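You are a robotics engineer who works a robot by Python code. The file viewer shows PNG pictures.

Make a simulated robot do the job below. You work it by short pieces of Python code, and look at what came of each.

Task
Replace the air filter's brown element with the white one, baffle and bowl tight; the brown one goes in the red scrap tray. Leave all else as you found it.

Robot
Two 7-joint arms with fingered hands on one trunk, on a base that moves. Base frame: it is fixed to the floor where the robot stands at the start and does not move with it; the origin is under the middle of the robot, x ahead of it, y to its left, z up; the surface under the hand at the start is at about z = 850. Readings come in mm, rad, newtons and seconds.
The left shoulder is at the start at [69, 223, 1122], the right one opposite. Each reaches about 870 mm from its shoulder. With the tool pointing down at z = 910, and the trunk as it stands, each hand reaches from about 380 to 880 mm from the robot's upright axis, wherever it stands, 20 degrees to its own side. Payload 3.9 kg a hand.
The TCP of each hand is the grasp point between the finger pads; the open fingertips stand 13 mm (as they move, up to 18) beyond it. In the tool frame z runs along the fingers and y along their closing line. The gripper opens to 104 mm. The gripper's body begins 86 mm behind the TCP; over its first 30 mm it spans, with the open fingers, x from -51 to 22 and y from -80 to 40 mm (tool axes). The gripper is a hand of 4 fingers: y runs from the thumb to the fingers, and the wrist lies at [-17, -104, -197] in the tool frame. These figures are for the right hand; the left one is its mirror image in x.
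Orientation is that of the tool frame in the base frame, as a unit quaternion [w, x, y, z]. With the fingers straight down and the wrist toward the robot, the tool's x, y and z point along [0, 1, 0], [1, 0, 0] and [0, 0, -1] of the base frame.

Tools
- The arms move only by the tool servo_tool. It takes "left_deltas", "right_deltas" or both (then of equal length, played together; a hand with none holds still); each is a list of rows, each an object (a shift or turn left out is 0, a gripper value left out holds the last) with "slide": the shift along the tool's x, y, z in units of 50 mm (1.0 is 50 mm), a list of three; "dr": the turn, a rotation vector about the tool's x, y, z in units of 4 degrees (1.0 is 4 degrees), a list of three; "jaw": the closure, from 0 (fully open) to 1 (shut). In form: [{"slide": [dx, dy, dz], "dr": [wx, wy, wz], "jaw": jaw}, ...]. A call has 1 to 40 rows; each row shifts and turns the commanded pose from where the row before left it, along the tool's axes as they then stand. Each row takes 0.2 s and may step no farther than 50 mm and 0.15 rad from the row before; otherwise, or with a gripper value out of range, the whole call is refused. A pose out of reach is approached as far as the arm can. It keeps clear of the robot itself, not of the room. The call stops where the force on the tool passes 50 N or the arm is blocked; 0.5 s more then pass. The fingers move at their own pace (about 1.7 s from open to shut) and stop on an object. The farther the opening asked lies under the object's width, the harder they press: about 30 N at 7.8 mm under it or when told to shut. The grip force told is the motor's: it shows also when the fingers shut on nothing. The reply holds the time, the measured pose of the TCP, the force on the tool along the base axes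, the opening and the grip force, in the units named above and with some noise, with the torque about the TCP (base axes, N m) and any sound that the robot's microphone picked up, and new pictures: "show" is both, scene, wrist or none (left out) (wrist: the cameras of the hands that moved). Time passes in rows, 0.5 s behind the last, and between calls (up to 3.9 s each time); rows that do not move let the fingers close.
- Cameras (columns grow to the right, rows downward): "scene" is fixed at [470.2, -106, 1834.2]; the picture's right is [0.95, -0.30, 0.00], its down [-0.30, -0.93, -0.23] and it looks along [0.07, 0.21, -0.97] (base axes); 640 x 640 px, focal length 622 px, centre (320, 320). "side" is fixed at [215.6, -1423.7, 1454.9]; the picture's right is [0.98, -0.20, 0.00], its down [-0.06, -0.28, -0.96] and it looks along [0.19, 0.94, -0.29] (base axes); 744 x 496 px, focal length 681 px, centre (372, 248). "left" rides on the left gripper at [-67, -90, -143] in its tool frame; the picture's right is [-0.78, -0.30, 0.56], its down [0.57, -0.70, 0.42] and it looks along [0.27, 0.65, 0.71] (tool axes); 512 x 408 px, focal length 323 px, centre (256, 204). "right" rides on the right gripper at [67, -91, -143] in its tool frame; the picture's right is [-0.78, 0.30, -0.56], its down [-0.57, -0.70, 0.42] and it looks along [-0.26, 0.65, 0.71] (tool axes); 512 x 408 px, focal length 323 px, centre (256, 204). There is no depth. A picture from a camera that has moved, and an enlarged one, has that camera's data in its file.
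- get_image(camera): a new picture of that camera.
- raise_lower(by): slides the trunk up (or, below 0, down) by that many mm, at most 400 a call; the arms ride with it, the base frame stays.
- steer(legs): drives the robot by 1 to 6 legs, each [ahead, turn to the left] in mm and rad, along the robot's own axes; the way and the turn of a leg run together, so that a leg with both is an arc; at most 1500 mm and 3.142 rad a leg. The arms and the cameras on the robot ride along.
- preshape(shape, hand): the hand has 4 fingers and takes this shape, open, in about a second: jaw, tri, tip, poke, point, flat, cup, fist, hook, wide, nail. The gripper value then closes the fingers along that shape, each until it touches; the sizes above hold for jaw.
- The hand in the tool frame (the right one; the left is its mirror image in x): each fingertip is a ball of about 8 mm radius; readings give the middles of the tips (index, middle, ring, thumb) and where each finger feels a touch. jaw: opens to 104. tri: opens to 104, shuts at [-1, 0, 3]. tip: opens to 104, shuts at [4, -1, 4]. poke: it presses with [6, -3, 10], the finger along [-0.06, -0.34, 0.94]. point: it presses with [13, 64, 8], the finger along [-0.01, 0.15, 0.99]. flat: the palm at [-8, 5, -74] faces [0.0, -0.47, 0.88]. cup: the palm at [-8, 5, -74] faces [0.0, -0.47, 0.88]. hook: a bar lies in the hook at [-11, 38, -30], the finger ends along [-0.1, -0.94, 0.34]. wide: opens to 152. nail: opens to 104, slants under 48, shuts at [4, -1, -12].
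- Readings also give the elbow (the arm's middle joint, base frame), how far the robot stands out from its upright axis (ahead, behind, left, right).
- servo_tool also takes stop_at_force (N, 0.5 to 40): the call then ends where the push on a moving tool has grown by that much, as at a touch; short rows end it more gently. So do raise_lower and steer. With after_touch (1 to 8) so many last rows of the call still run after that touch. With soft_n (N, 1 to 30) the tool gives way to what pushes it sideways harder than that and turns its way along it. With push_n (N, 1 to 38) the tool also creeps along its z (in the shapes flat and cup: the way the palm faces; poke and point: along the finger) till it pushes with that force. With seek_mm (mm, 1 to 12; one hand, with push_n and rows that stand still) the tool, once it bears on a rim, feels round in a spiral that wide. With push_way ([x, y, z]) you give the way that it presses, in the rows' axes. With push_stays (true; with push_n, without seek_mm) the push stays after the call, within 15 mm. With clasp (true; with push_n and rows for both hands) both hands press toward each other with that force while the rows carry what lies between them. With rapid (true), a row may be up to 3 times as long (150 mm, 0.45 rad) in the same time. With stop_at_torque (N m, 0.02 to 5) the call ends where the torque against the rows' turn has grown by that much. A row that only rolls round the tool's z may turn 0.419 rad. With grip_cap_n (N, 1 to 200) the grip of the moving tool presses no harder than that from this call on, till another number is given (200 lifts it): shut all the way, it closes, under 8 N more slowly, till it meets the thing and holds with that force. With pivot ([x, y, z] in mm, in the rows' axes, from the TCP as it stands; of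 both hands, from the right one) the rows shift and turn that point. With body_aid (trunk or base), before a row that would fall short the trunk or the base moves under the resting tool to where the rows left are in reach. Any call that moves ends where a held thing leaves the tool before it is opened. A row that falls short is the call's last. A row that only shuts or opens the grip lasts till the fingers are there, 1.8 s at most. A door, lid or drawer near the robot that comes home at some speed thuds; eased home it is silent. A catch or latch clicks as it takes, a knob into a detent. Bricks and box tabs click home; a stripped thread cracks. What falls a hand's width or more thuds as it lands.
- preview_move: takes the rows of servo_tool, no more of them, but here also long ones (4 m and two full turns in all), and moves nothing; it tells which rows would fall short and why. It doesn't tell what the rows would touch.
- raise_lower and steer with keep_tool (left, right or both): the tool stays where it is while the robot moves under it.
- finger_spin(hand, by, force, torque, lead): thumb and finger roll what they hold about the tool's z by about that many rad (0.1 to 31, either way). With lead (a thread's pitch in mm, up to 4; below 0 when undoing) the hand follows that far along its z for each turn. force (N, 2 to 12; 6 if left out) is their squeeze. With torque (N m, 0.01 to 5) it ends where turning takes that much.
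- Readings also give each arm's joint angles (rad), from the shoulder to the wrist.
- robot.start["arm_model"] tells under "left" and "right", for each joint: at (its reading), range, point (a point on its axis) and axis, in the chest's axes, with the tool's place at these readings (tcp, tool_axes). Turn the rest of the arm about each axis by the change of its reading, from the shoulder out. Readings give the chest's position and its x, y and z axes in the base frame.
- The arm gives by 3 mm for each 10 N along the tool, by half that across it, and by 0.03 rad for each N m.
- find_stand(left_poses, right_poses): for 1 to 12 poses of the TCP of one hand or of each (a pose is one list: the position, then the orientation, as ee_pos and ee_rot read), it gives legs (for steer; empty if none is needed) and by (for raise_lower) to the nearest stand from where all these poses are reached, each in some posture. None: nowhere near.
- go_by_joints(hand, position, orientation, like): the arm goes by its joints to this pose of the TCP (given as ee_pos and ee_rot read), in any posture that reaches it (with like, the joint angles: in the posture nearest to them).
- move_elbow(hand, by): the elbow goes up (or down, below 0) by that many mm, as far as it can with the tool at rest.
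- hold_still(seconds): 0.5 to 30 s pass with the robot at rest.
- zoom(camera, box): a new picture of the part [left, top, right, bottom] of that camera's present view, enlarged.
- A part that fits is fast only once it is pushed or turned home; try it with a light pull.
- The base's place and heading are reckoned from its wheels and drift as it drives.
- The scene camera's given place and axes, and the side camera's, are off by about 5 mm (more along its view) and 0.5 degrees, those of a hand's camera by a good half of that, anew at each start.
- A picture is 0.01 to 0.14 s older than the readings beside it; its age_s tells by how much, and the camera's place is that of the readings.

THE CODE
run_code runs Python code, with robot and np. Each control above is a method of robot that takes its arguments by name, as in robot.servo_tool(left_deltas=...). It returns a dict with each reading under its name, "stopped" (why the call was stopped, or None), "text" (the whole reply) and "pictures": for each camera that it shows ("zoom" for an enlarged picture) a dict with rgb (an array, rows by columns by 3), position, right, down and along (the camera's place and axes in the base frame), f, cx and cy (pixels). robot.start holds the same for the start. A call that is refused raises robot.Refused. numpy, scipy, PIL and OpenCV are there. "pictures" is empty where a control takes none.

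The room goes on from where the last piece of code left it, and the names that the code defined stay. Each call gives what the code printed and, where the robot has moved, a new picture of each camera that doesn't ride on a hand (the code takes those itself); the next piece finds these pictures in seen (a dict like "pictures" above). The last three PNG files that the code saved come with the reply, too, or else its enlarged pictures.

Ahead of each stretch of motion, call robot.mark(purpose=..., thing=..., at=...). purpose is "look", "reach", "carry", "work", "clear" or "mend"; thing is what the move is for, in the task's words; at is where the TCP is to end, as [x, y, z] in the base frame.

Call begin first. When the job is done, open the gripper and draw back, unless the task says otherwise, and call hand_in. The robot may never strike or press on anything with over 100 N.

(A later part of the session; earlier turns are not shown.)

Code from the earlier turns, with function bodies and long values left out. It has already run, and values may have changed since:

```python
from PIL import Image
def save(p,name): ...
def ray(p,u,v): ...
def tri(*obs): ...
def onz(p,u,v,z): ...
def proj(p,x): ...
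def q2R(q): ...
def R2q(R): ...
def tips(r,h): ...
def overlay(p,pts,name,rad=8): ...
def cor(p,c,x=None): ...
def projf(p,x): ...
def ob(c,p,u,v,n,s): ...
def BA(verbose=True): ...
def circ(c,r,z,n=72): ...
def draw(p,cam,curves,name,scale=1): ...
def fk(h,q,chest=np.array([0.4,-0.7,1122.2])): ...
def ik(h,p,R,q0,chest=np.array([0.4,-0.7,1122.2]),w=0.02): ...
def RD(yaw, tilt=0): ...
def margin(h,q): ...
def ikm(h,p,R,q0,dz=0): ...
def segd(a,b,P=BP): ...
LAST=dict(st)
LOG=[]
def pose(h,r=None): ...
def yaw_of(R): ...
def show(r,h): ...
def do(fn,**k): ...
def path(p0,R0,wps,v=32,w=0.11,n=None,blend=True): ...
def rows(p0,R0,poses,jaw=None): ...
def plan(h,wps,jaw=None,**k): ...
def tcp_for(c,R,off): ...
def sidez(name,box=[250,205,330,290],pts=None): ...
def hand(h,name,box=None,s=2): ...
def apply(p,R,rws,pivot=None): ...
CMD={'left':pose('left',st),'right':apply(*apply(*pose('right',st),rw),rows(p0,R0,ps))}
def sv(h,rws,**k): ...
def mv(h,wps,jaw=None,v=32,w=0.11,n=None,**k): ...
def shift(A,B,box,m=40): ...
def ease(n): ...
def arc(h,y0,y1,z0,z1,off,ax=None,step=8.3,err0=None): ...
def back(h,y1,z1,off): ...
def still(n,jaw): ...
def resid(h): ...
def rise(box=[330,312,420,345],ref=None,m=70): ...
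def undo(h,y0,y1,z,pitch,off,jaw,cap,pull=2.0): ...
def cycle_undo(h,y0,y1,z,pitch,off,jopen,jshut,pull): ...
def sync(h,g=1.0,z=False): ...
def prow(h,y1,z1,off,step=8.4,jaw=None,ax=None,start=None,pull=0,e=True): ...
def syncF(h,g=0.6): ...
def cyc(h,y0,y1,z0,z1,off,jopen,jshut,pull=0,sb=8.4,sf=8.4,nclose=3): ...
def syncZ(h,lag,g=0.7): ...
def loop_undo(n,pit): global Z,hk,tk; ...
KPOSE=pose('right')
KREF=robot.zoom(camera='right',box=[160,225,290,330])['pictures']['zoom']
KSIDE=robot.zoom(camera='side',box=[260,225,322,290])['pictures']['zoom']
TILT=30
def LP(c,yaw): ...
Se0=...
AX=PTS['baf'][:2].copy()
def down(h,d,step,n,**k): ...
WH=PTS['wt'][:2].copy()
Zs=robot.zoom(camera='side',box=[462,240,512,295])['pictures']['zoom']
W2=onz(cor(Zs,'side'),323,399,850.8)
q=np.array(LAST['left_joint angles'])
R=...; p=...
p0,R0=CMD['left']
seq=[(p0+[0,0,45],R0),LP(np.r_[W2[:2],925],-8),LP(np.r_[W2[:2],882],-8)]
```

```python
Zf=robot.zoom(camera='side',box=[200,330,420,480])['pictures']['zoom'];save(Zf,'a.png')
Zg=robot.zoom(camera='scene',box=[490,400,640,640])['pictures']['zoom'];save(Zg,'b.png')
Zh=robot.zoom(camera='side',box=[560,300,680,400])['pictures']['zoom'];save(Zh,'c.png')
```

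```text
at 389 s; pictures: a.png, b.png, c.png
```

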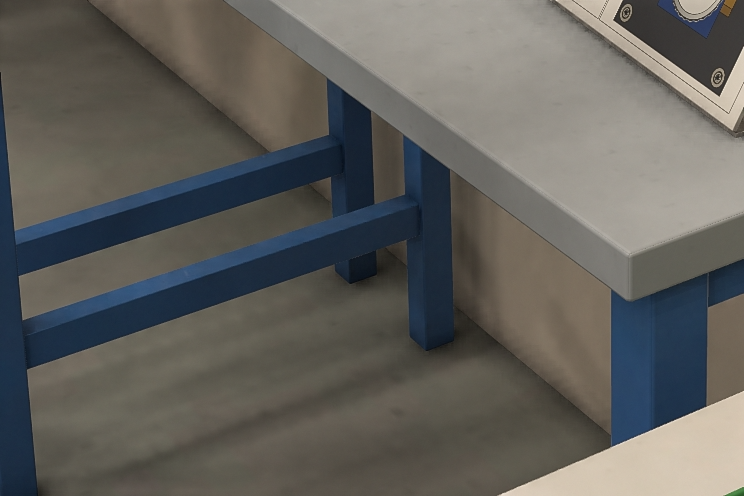

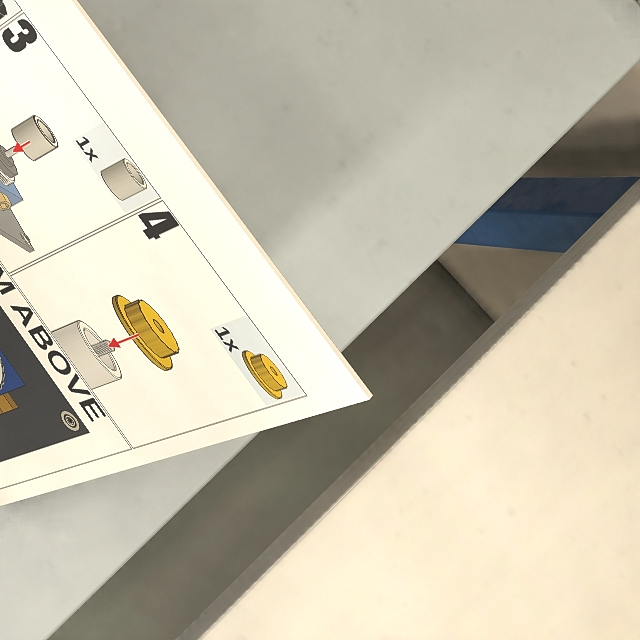

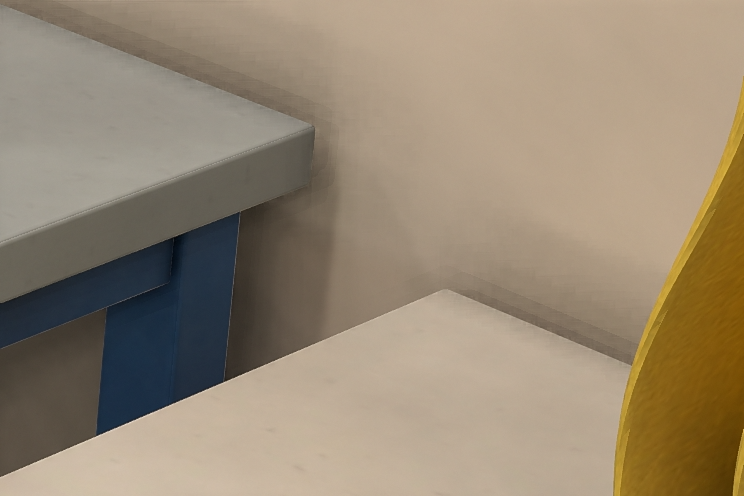

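```python
N=np.array([0.921,0.390,0])
wp=[onz(cor(Zf,'side'),90,2,0),onz(cor(Zf,'side'),605,432,0),onz(cor(Zg,'scene'),441,263,0),onz(cor(Zg,'scene'),491,318,0)]
print([(w.tolist(),round(w@N)) for w in wp],'edge',np.array([852.4,146.8,0])@N,'element',W2@N)
p0,R0=CMD['left']
for yaw in [12,18,23]:
    p,R=LP(np.r_[W2[:2],882],yaw);q2,e,el,wr=ikm('left',p,R,np.array(LAST['left_joint angles']))
    kn=max((p+R@np.array(k))@N for k in [(44,52,-22),(44,52,-90),(-12,60,-30),(-12,60,-70),(20,52,-22)])
    print(yaw,round(e,2),q2.round(2),el.round(),wr.round(),'board',round(segd(el,wr)),'knuckles',round(kn))
    print(robot.preview_move(left_deltas=rows(p0,R0,[(p0+[0,0,45],R0),LP(np.r_[W2[:2],925],yaw),(p,R)]))['text'].split('\n')[0])
```

```text
[([107.4, 1943.5, 0.0], 857), ([661.0, 649.1, 0.0], 862), ([1111.2, -396.4, 0.0], 869), ([1139.8, -464.4, 0.0], 869)] edge 842.3123999999999 element 799.8006000000001
12 0.0 [ 1.02  0.47 -0.61  0.97  0.83 -0.89  0.85] [ 346.  288. 1017.] [ 690.  219. 1045.] board 123 knuckles 869
every row is in reach
18 0.0 [ 0.98  0.45 -0.59  1.02  0.68 -0.92  1.02] [ 341.  286. 1006.] [ 681.  205. 1045.] board 114 knuckles 863
every row is in reach
23 0.0 [ 0.96  0.43 -0.58  1.05  0.56 -0.95  1.15] [338. 283. 999.] [ 674.  193. 1045.] board 106 knuckles 861
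every row is in reach
at 389 s; pictures: scene, side
```

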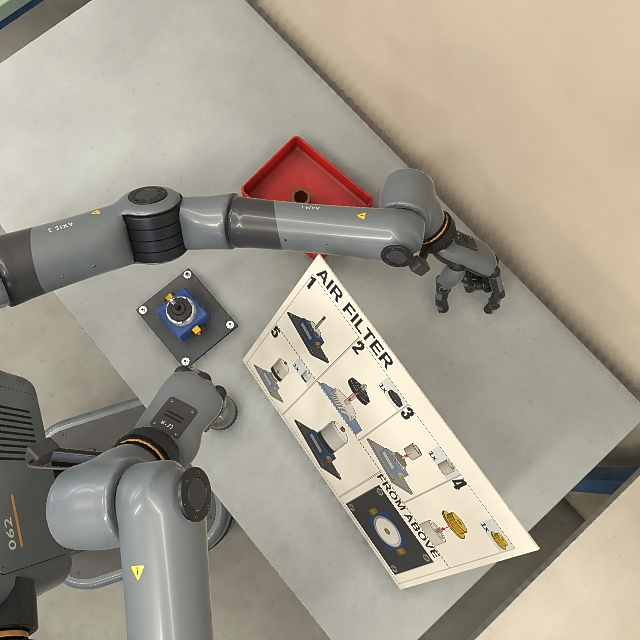

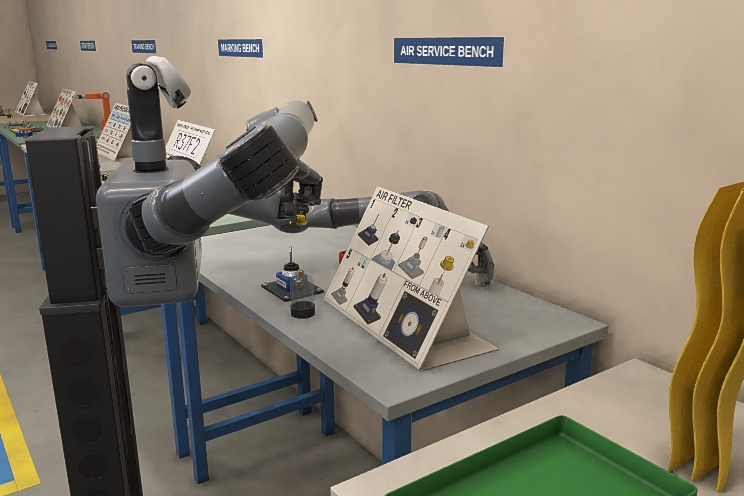

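```python
robot.mark(purpose='mend',thing='white element',at=LP(np.r_[W2[:2],882],20)[0].tolist())
sync('left',0.6)
p0,R0=CMD['left']
ps=path(p0,R0,[(p0+[0,0,14],R0),(p0+[0,0,34],R0),LP([790,98,926],6),LP(np.r_[W2[:2]-4*N[:2],916],20)],v=16,w=0.1)
r=sv('left',rows(p0,R0,ps,jaw=0.52));print(resid('left'),r['left_elbow'],r.get('left_touch'))
Hq=robot.zoom(camera='left',box=[200,215,400,375])['pictures']['zoom']
draw(Hq,'left',[circ(W2,16,890.6),circ(W2,10.5,890.6)],'b.png',2)
Zq=robot.zoom(camera='scene',box=[445,220,545,320])['pictures']['zoom'];draw(Zq,'scene',[circ(W2,16,890.6),circ(W2,10.5,890.6)],'a.png')
Zs=robot.zoom(camera='side',box=[462,240,512,295])['pictures']['zoom'];draw(Zs,'side',[circ(W2,16,850.8),circ(W2,16,890.6)],'c.png')
```

```text
t 391.5 stop None left [809.5 131.3 916.2] yaw 20.2 z [ 0.177 -0.468 -0.866] F [-0.8, -0.3, -0.3] M [0.02, 0.04, -0.03] w 49.3 g 0.0
(array([-1.4,  2.7, -0.9]), array([ 0.08, -0.3 ,  0.24])) [341.4, 304.0, 1017.6] None
at 391 s; pictures: scene, side, b.png, a.png, c.png
```

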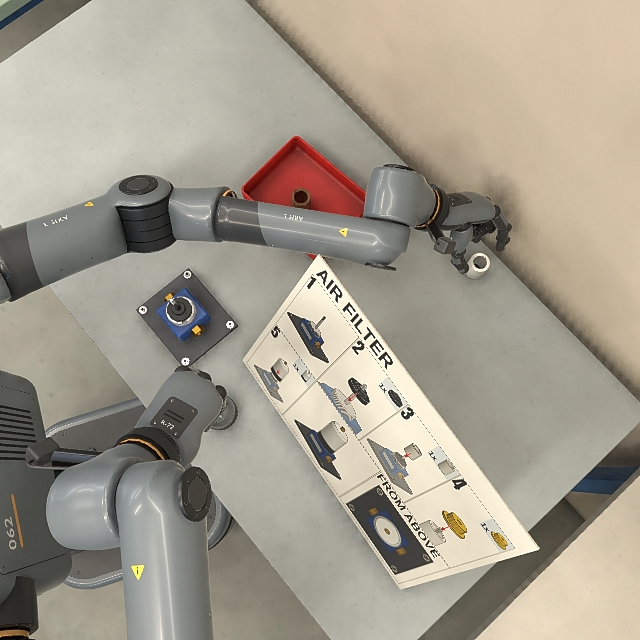

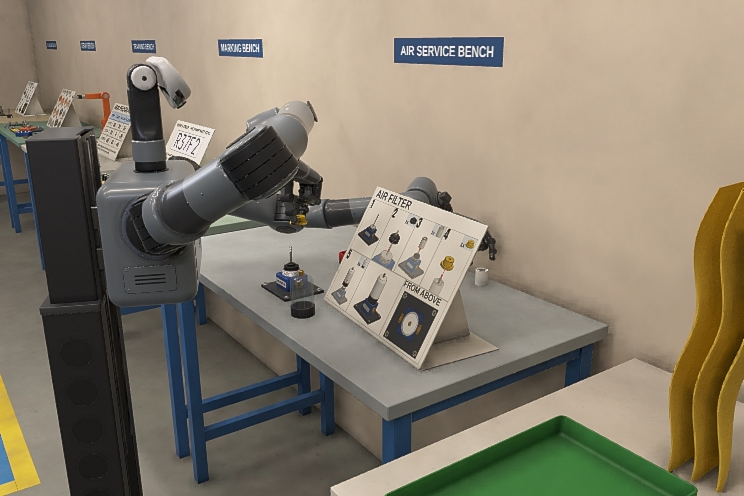

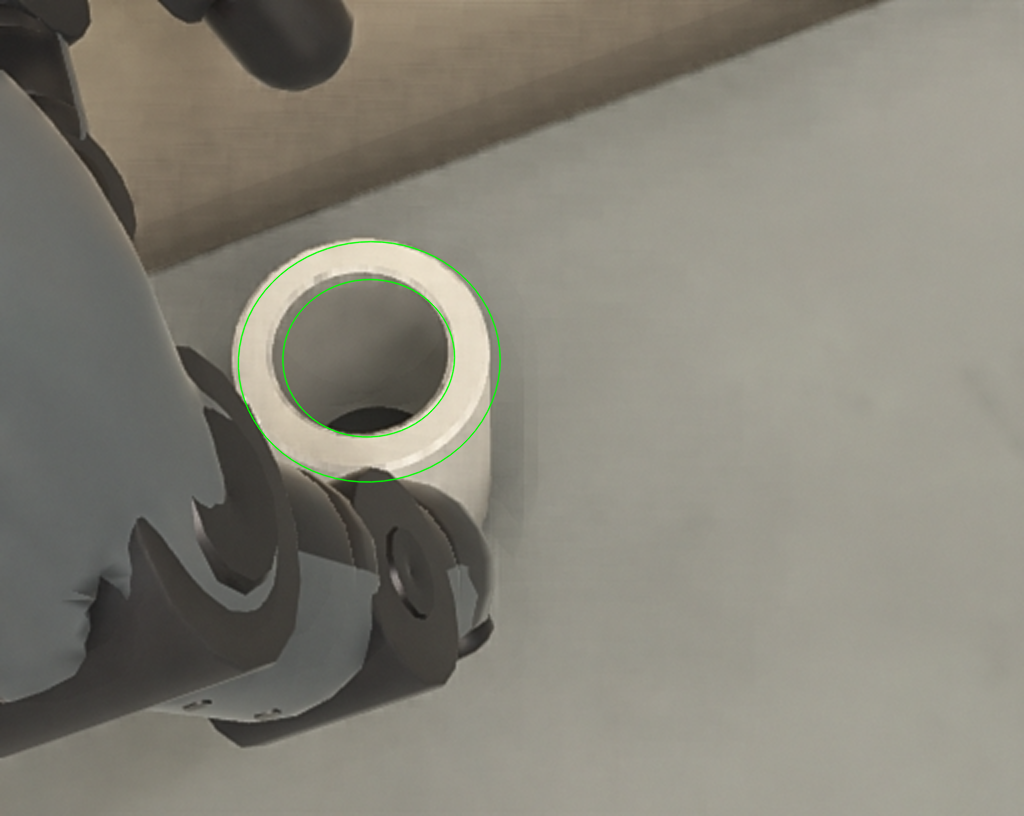

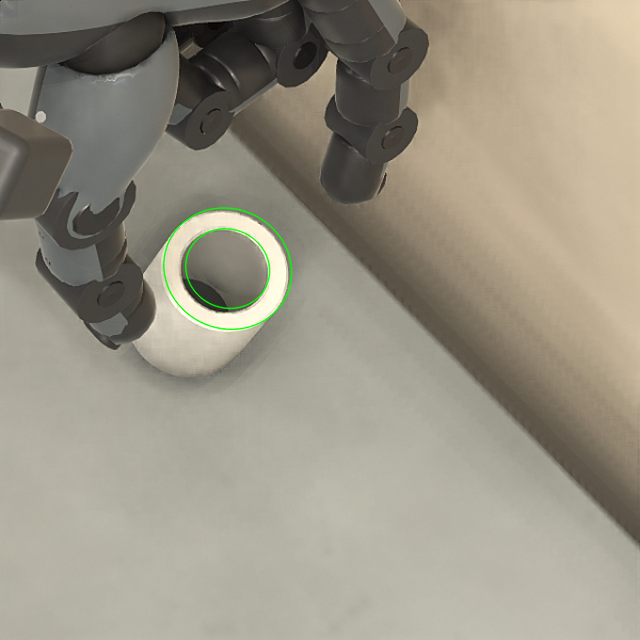

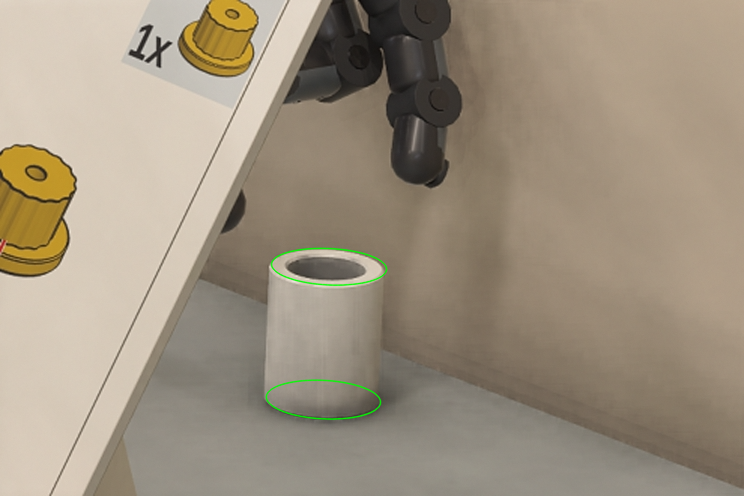

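```python
W3,e=tri((cor(Hq,'left'),361/2,354/2),(cor(Zq,'scene'),225,270),(cor(Zs,'side'),326,268));print(W3,e);WH=W3[:2].copy()
sync('left',0.6,z=True)
r=mv('left',[LP(np.r_[WH,903],20),LP(np.r_[WH,882],20)],v=12,jaw=0.54);print(resid('left'),r['left_elbow'],r.get('left_touch'))
Hq=robot.zoom(camera='left',box=[200,215,400,375])['pictures']['zoom']
draw(Hq,'left',[circ(WH,16,890.6),circ(WH,10.5,890.6)],'b.png',2)
Zq=robot.zoom(camera='scene',box=[445,220,545,320])['pictures']['zoom'];draw(Zq,'scene',[circ(WH,16,890.6),circ(WH,10.5,890.6)],'a.png')
```

```text
[815.4 125.1 890. ] [0.7, 0.6, 0.3]
t 392.8 stop None left [814.9 129.6 882.7] yaw 20.2 z [ 0.177 -0.468 -0.866] F [0.9, -0.5, -0.6] M [-0.03, -0.02, 0.0] w 48.8 g 0.1
(array([ 0.5, -1. , -0.4]), array([ 0.08, -0.3 ,  0.24])) [341.7, 294.9, 1010.7] None
at 393 s; pictures: scene, side, b.png, a.png
```

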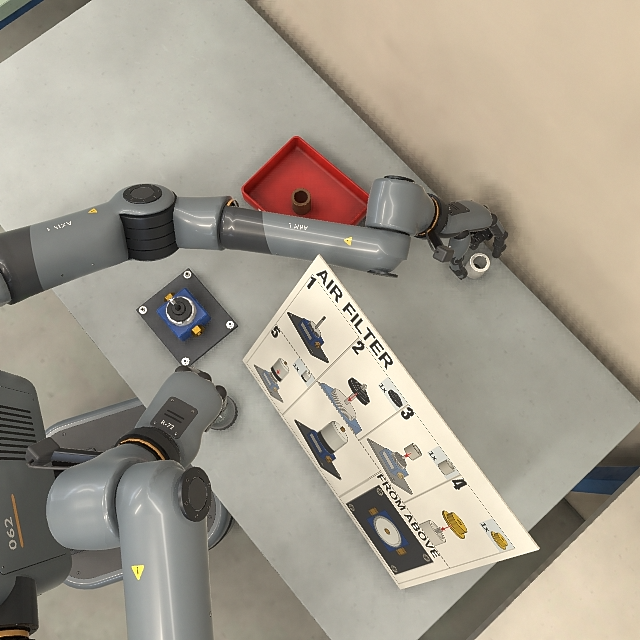

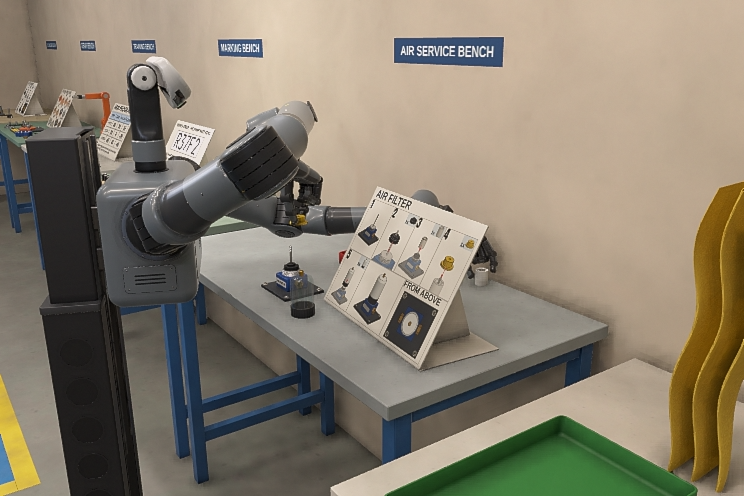

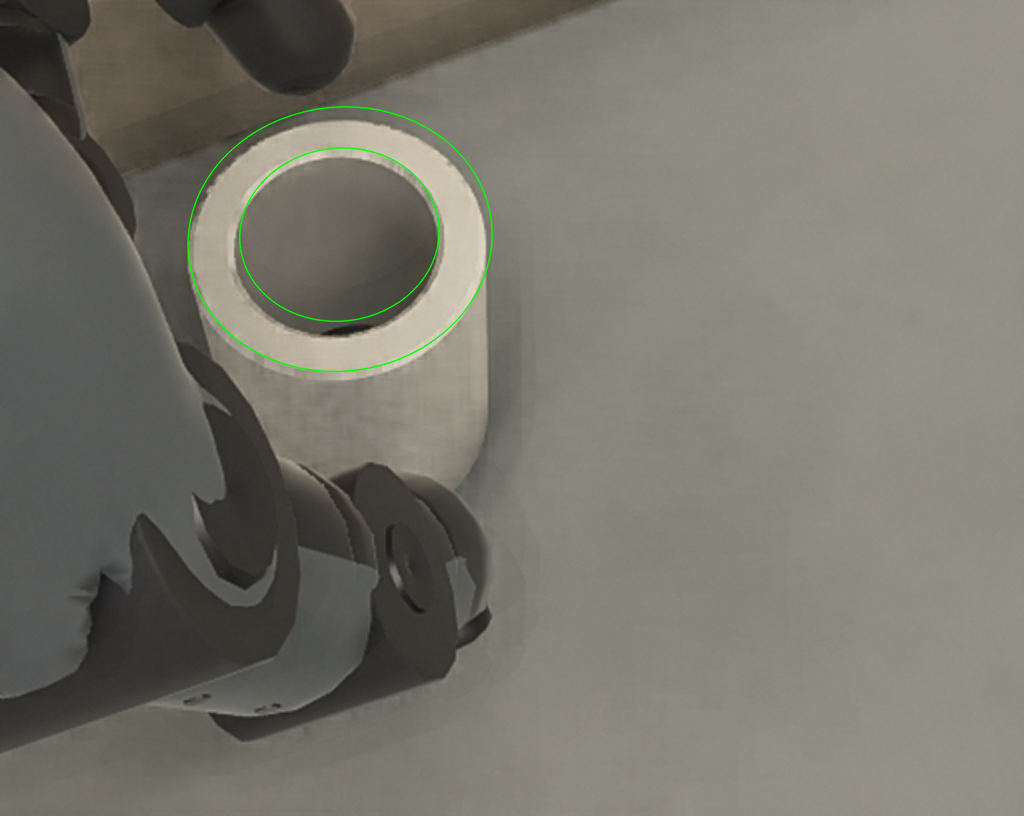

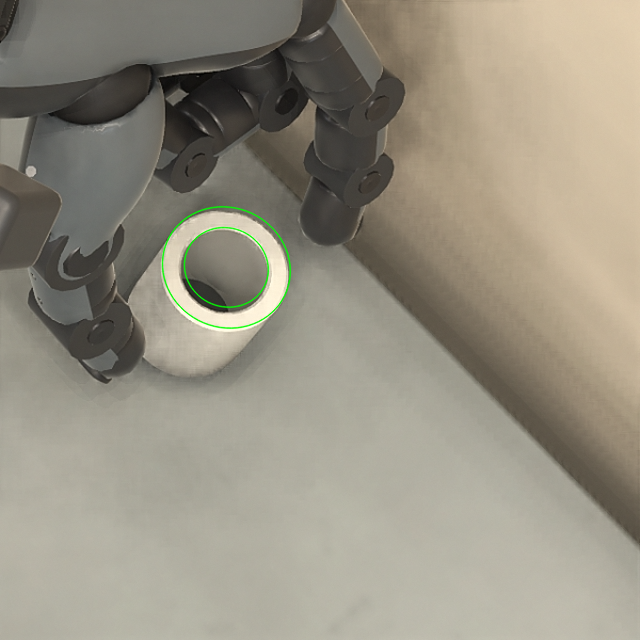

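```python
r=sv('left',still(5,0.85),grip_cap_n=8);print(r['left_fingertips'],r.get('left_touch'))
Hg=hand('left','c.png',[200,215,400,375])
if 22<r['left_gripper_width']<34 and r['left_grasp_force']>5:
    robot.mark(purpose='carry',thing='white element',at=LP(np.r_[AX,947.5],-80)[0].tolist())
    p0,R0=CMD['left']
    ps=path(p0,R0,[(p0+[-2,0,22],R0),LP([770,160,945],12),LP([680,225,985],-12),LP([560,255,1012],-42),LP([430,230,1022],-68),LP(np.r_[AX+[8,3],1018],-79),LP(np.r_[AX,1008],-80)],v=32,w=0.11)
    rr=rows(p0,R0,ps);pv=robot.preview_move(left_deltas=rr)['text'];print(len(rr),pv.split('\n')[0])
    if pv.startswith('every row'):
        r=sv('left',rr);print(resid('left'),r['left_elbow'])
        Sw=sidez('a.png',[260,222,322,287]);Hq=hand('left','b.png',[200,215,400,375])
```

```text
t 394.6 stop None left [814.8 129.5 883.1] yaw 20.2 z [ 0.177 -0.468 -0.866] F [-0.3, 0.5, 0.9] M [-0.01, 0.01, -0.03] w 25.4 g 7.9
[[-7.7, 18.9, 3.5], [10.7, -2.8, -54.4], [30.0, -5.2, -62.6], [0.3, -22.3, 3.0]] [[-7.2, 14.4, 4.1], None, None, [0.1, -16.5, 3.0]]
21 every row is in reach
t 399.2 stop None left [ 341.4  188.1 1008.1] yaw -79.7 z [-0.489 -0.094 -0.867] F [0.1, 0.2, -0.2] M [-0.02, -0.03, 0.0] w 25.5 g 7.5
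(array([-2.5, -0.8, -1. ]), array([-0.31, -0.22,  0.31])) [166.7, 473.0, 1011.1]
at 399 s; pictures: scene, side, c.png, a.png, b.png
```

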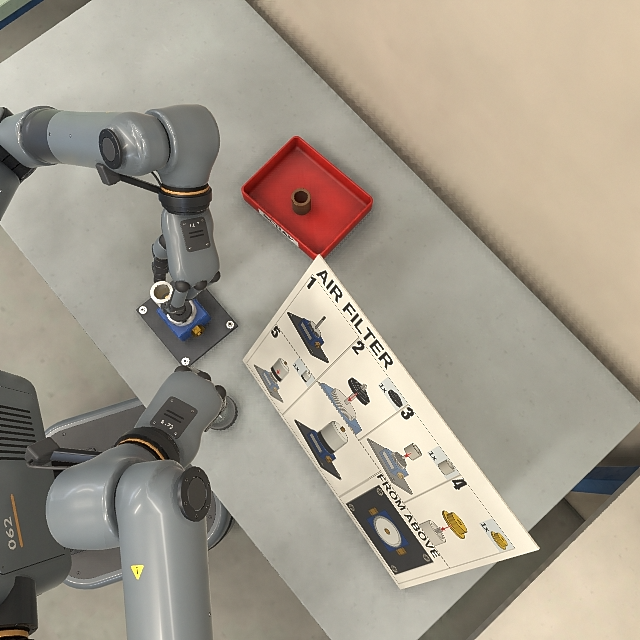

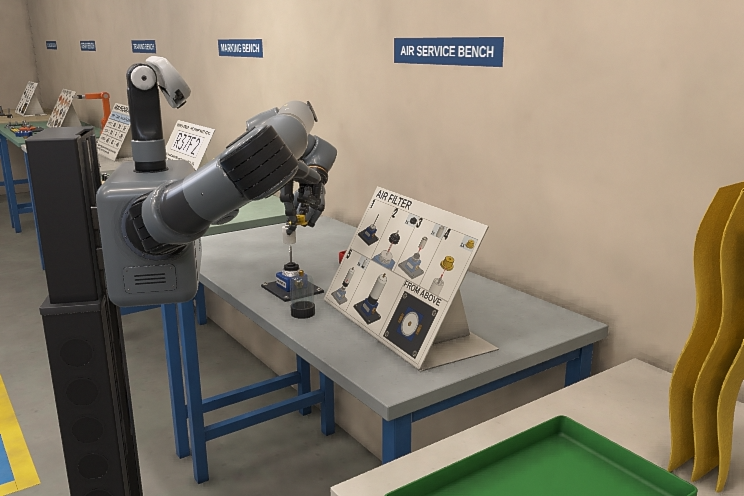

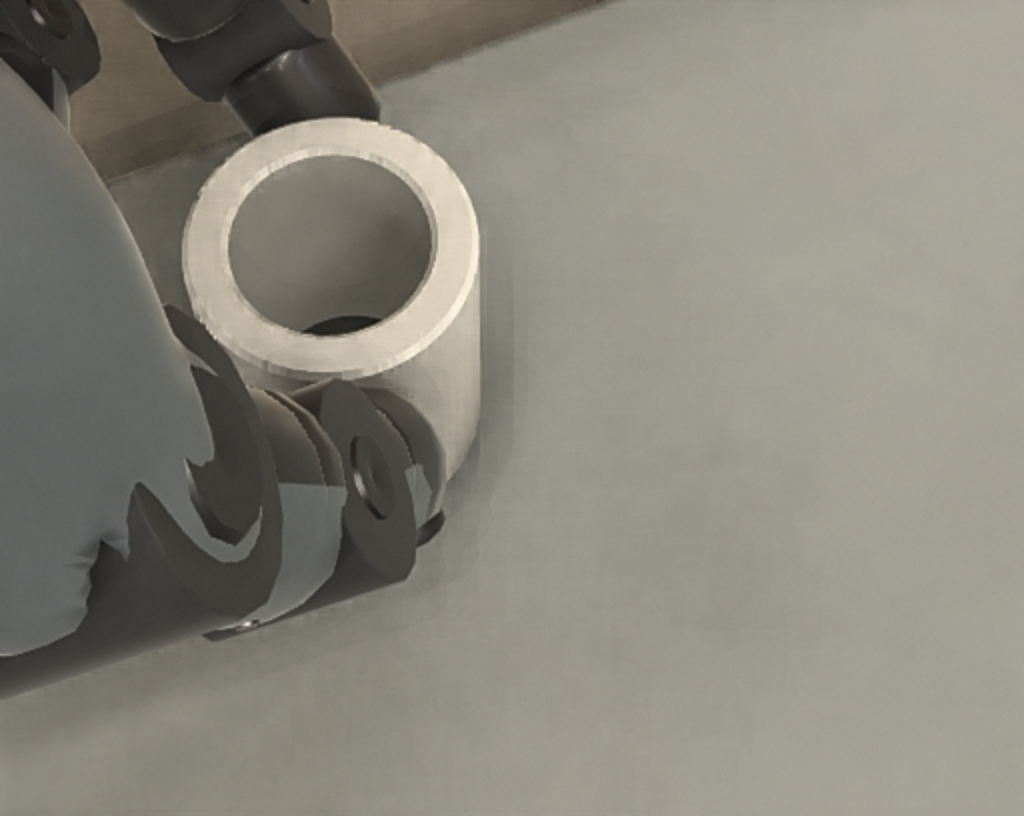

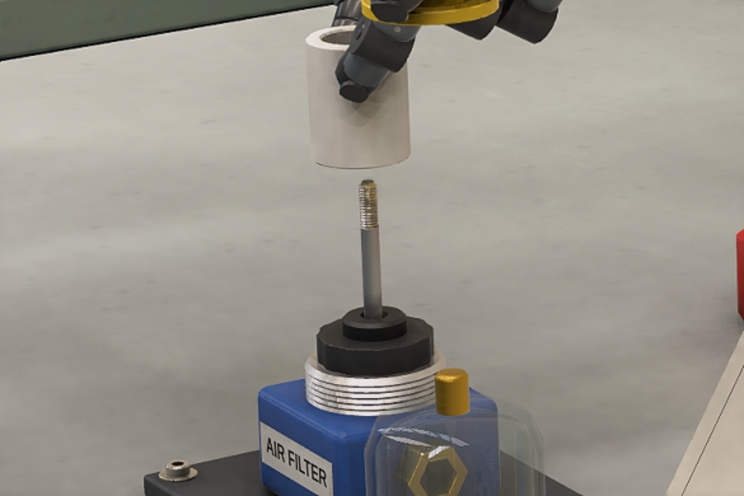

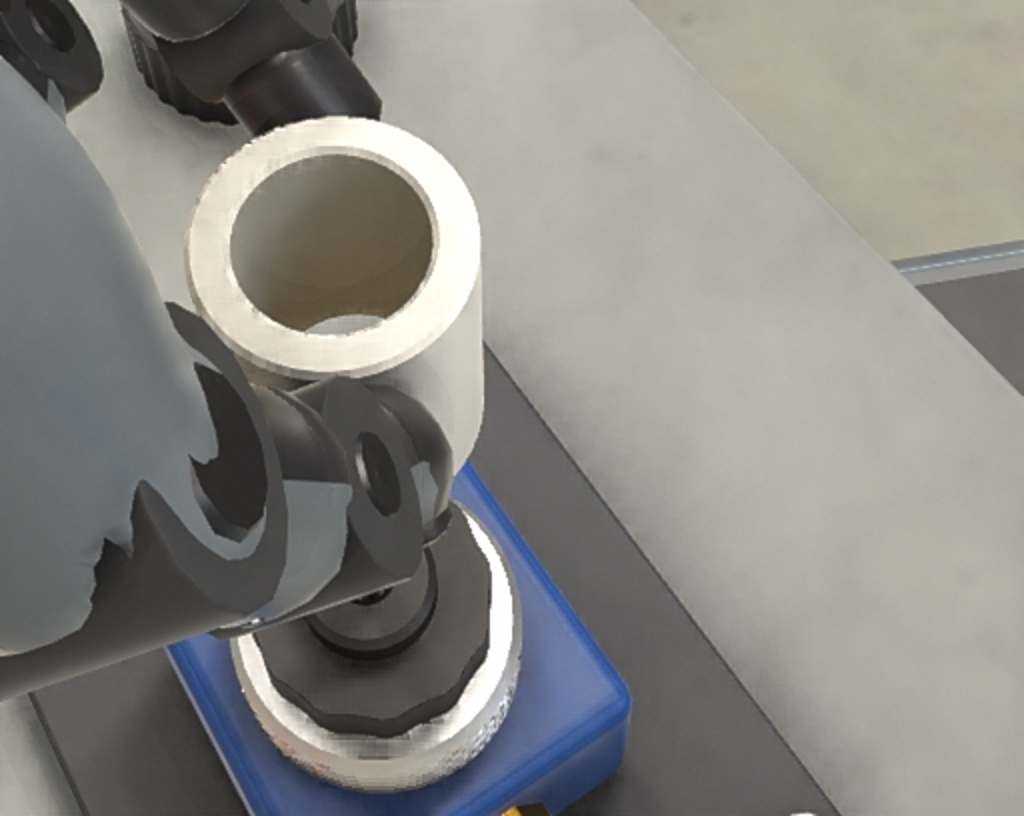

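```python
sync('left',0.65,z=True)
RL=RD(-80,TILT);tx=np.array([343.9,189.2])
r=mv('left',[(np.r_[tx,1001],RL),(np.r_[tx,958.5],RL)],v=11);print(resid('left'))
Sw=robot.zoom(camera='side',box=[270,240,312,280])['pictures']['zoom'];Hq=robot.zoom(camera='left',box=[200,215,400,375])['pictures']['zoom']
dz=pose('left')[0][2]-949.9
cs=[circ(AX,15.8,955.7+dz),circ(AX,15.8,916+dz),circ(AX,2.2,967)]
draw(Sw,'side',cs,'a.png');draw(Hq,'left',cs,'b.png',2)
Tq=robot.zoom(camera='scene',box=[150,275,215,340])['pictures']['zoom'];draw(Tq,'scene',cs,'c.png')
```

```text
t 400.8 stop None left [345.2 187.1 958.7] yaw -79.7 z [-0.49  -0.092 -0.867] F [0.3, 0.2, -0.4] M [-0.01, -0.01, 0.0] w 25.5 g 7.8
(array([ 1.3, -2.1,  0.2]), array([-0.21, -0.1 ,  0.28]))
at 401 s; pictures: scene, side, a.png, b.png, c.png
```

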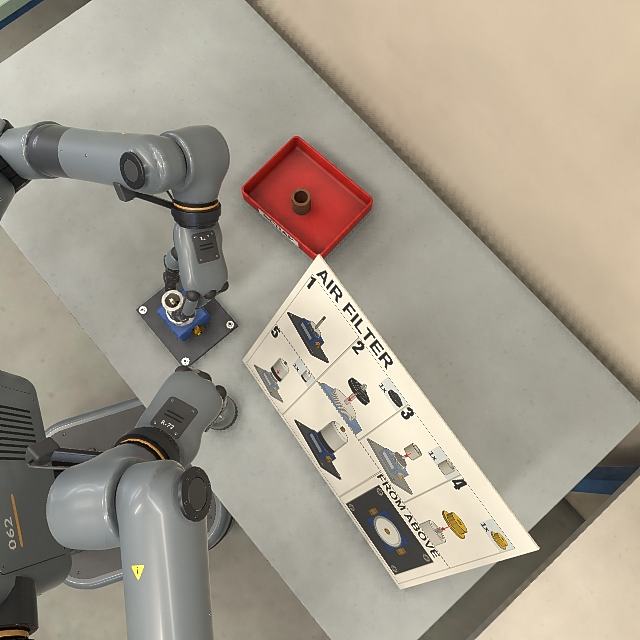

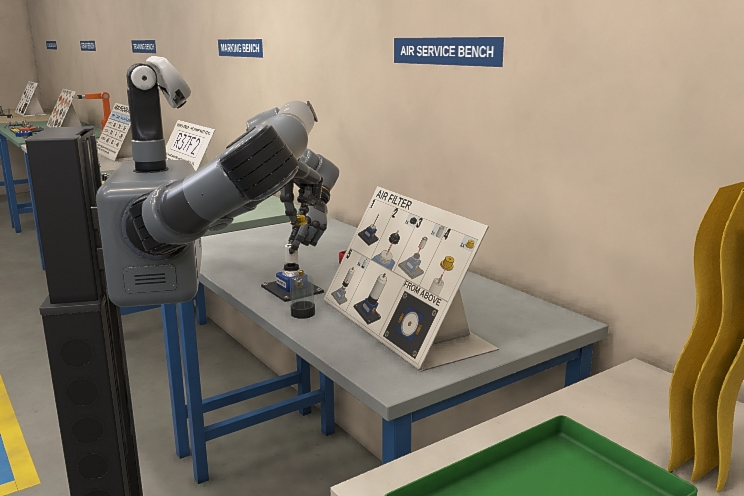

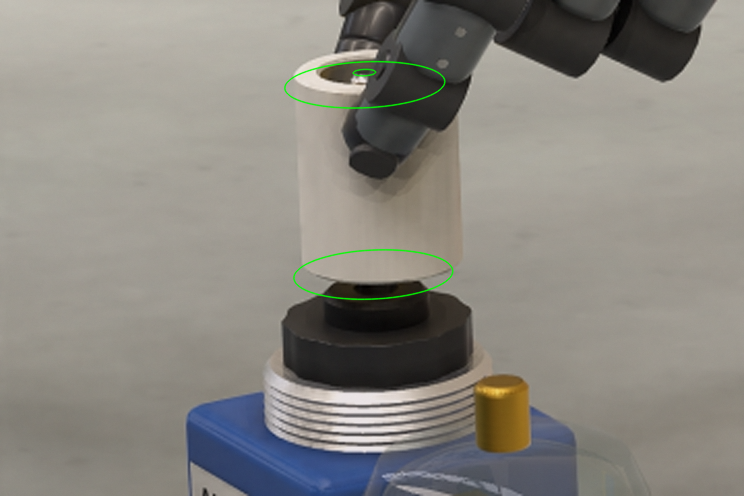

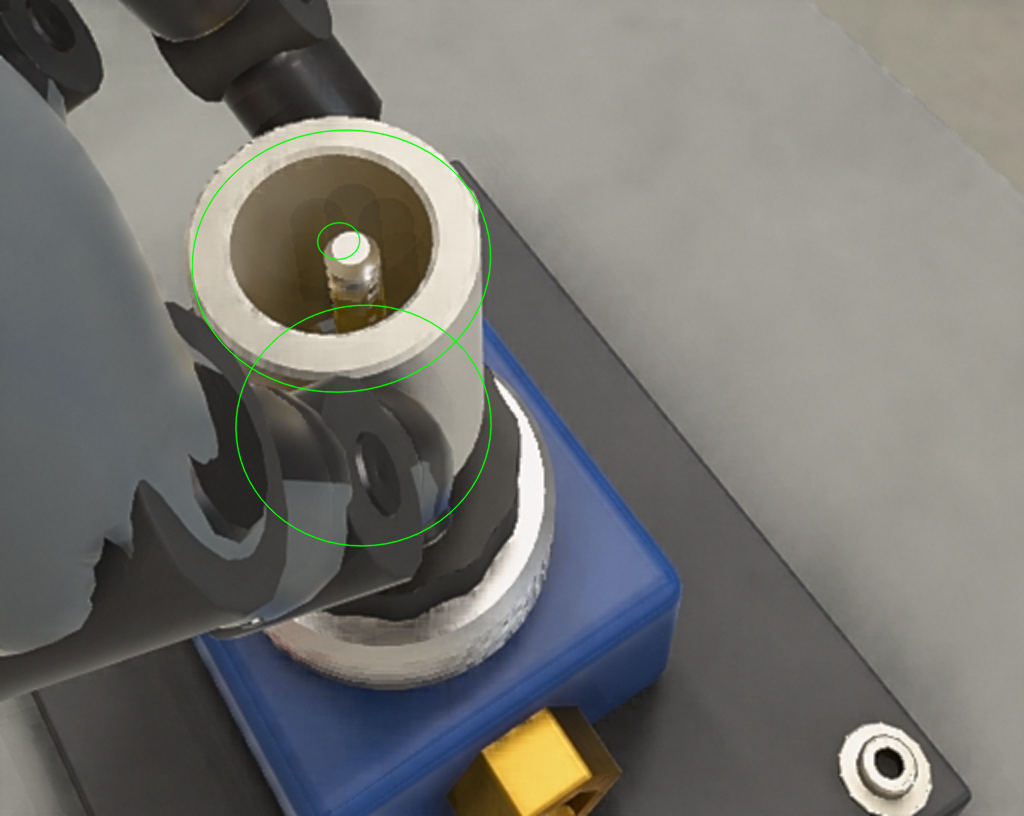

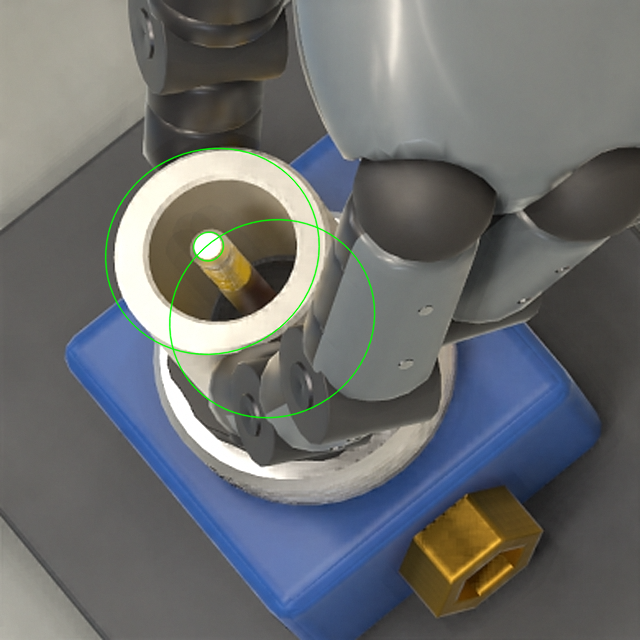

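```python
p0,R0=CMD['left']
rr=rows(p0,R0,[(p0+[-0.9,0.8,-1.5],R0),(p0+[-1.7,1.5,-3],R0)]+[(p0+[-1.7,1.5,-3-1.5*i],R0) for i in range(1,10)])
r=sv('left',rr,stop_at_force=4)
Sw=robot.zoom(camera='side',box=[270,240,312,280])['pictures']['zoom'];Hq=robot.zoom(camera='left',box=[200,215,400,375])['pictures']['zoom']
cs=[circ(AX,15.8,955.7),circ(AX,15.8,916),circ(AX,2.2,967)]
draw(Sw,'side',cs,'a.png');draw(Hq,'left',cs,'b.png',2)
Sq=robot.zoom(camera='side',box=[260,225,322,290])['pictures']['zoom']
Image.fromarray(np.hstack([Se0['rgb'],Sq['rgb']]).astype(np.uint8)).save('c.png')
```

```text
t 403.4 stop stopped in row 11 (left hand): the force on the tool changed by as much as was asked; the commanded pose now lies on the row's line, as far along as the tool got left [343.9 188.  947.6] yaw -79.8 z [-0.491 -0.092 -0.867] F [-0.4, 0.7, 3.4] M [0.08, 0.02, 0.04] w 26.1 g 7.8
at 403 s; pictures: scene, side, a.png, b.png, c.png
```

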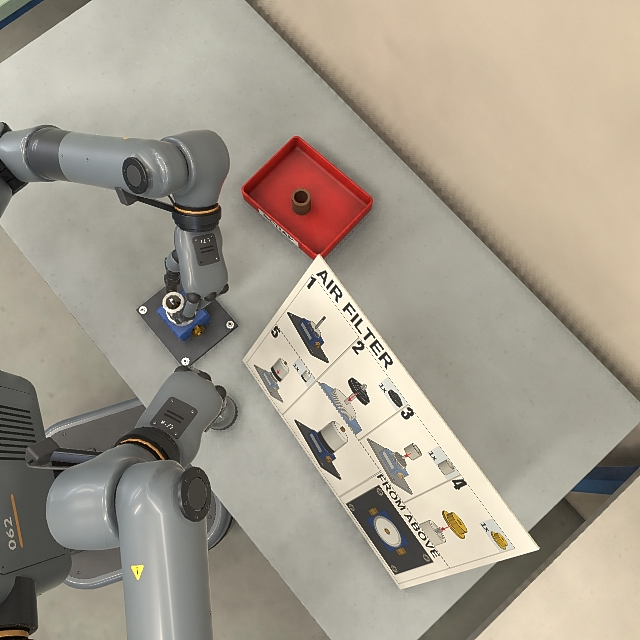

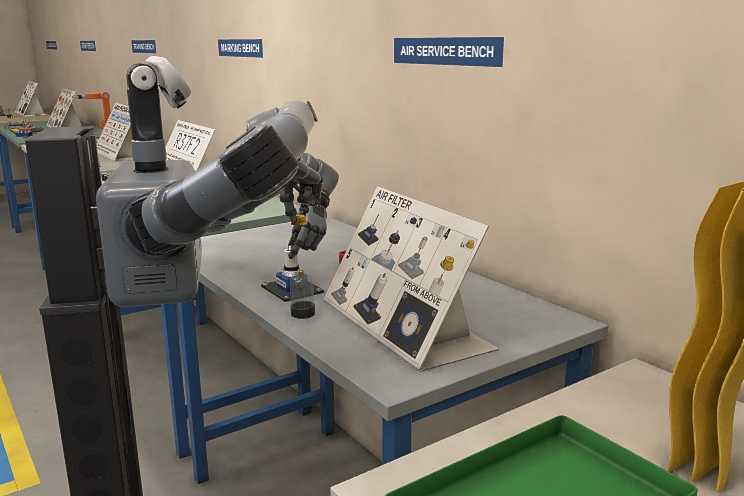

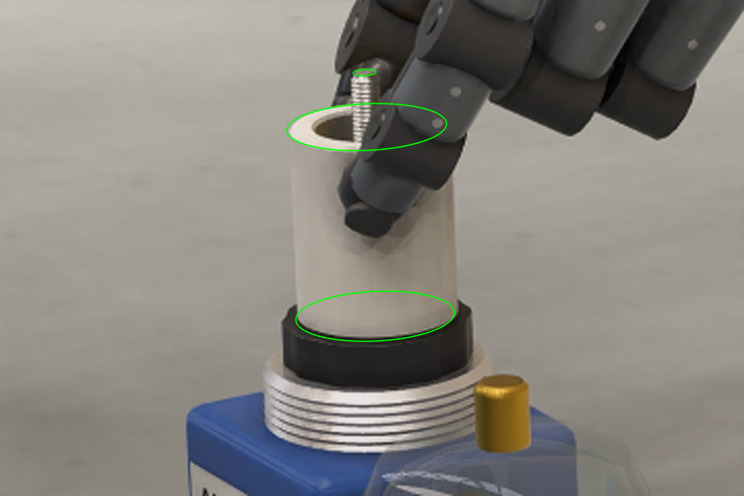

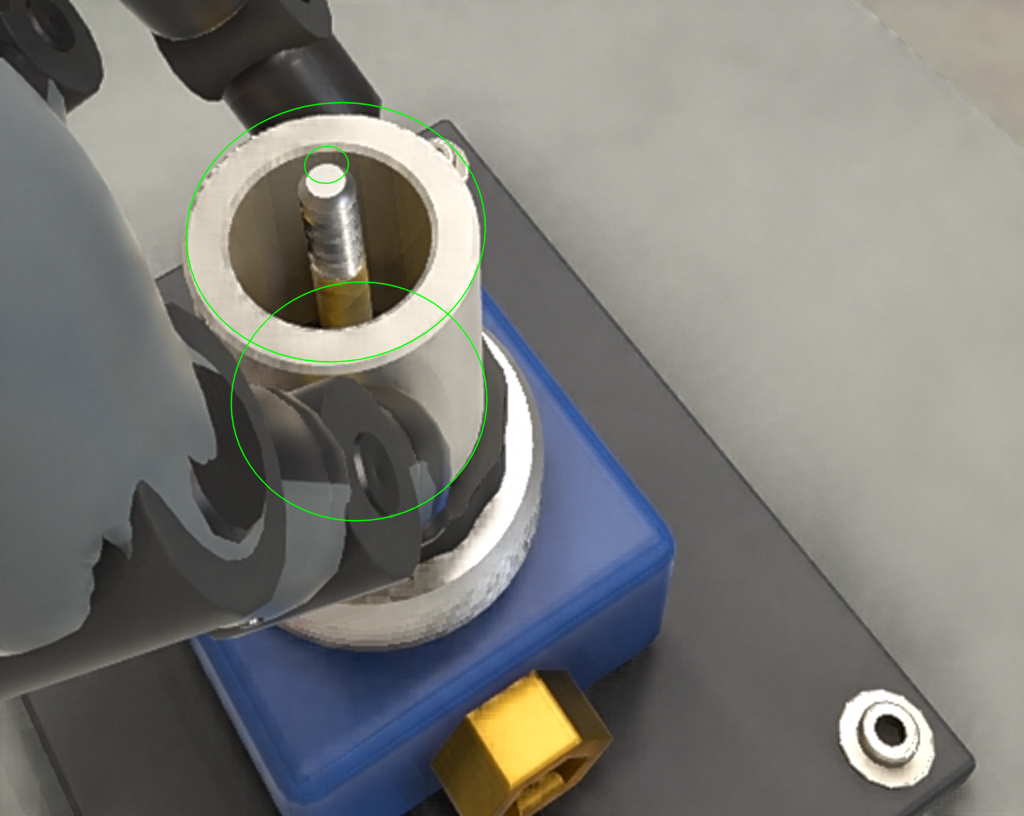

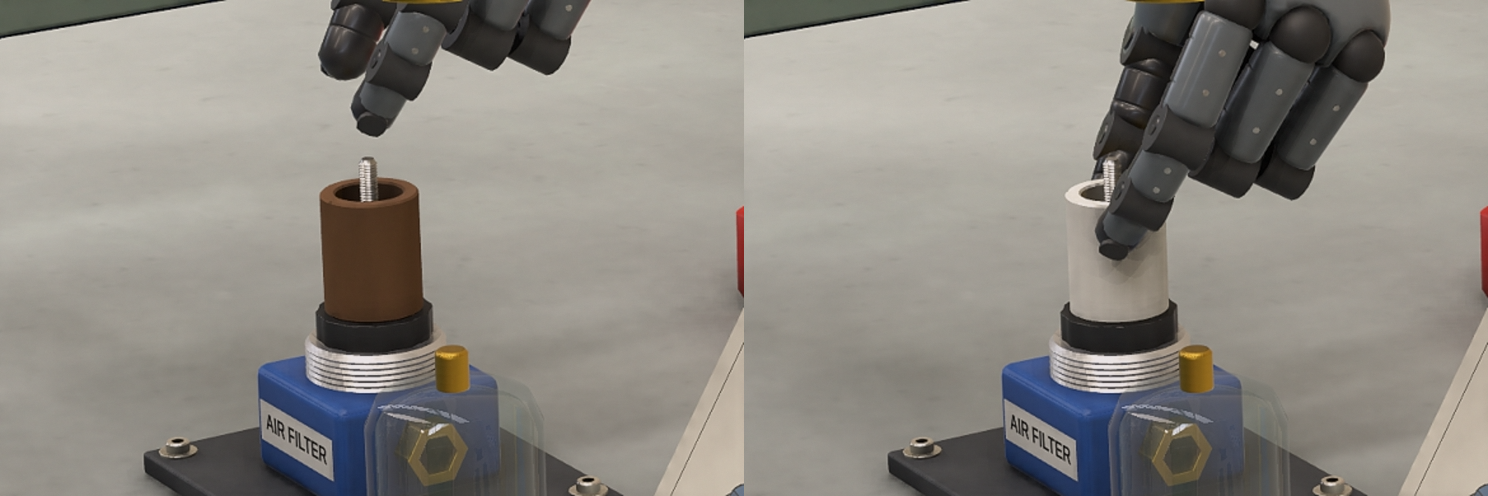

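```python
p0,R0=CMD['left'];REST=(np.array([445.,415,1100]),RD(-30,10))
robot.mark(purpose='clear',thing='white element',at=REST[0].tolist())
r=sv('left',still(3,0.45)+rows(p0,R0,path(p0,R0,[(p0+[0,0,42],R0)],v=18,n=4)))
robot.mark(purpose='carry',thing='baffle',at=KPOSE[0].tolist())
sync('right',0.7,z=True);R7=RD(70)
psL=path(*CMD['left'],[LP([365,240,1040],-70),REST],v=32,n=12)
psR=[CMD['right']]*3+path(*CMD['right'],[([344,120,1045],RD(61)),([341.5,180,1008],RD(69)),([341.3,188.8,993],R7)],v=26,n=12)
psL+=[psL[-1]]*(len(psR)-len(psL))
rR=rows(*CMD['right'],psR);rL=rows(*CMD['left'],psL,jaw=0.2)
pv=robot.preview_move(left_deltas=rL,right_deltas=rR)['text'];print(len(psL),pv.split('\n')[0])
if pv.startswith('every row'):
    r=do('servo_tool',left_deltas=rL,right_deltas=rR);CMD['right']=psR[-1];CMD['left']=psL[-1]
    show(r,'left');show(r,'right');print(resid('right'),r['right_fingertips'])
    Sq=robot.zoom(camera='side',box=[260,225,322,290])['pictures']['zoom'];Hq=robot.zoom(camera='right',box=[160,225,290,330])['pictures']['zoom']
    Image.fromarray(np.hstack([KSIDE['rgb'],Sq['rgb']]).astype(np.uint8)).save('a.png')
    Image.fromarray(np.hstack([KREF['rgb'],Hq['rgb']]).astype(np.uint8)).save('b.png')
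```

```text
t 406.3 stop None left [344.5 188.6 988.8] yaw -79.8 z [-0.491 -0.092 -0.867] F [-0.3, 0.4, 1.4] M [0.05, 0.02, 0.0] w 59.0 g 0.1
15 every row is in reach
t 409.7 stop None left [ 444.3  414.8 1097.6] yaw -29.9 z [-0.09  -0.151 -0.984] F [-1.0, -0.4, 0.2] M [-0.02, -0.04, 0.03] w 84.4 g 0.0
t 409.7 stop None right [343.4 188.2 989.2] yaw 69.8 z [ 0.006 -0.003 -1.   ] F [-0.5, 0.1, 0.8] M [0.02, 0.0, -0.02] w 23.2 g 9.3
(array([ 2.1, -0.6, -3.8]), array([-0.17, -0.32, -0.17])) [[7.8, 18.5, 4.6], [-11.1, -2.1, -57.2], [-29.6, -5.4, -63.0], [-1.1, -19.8, 2.9]]
at 410 s; pictures: scene, side, a.png, b.png
```

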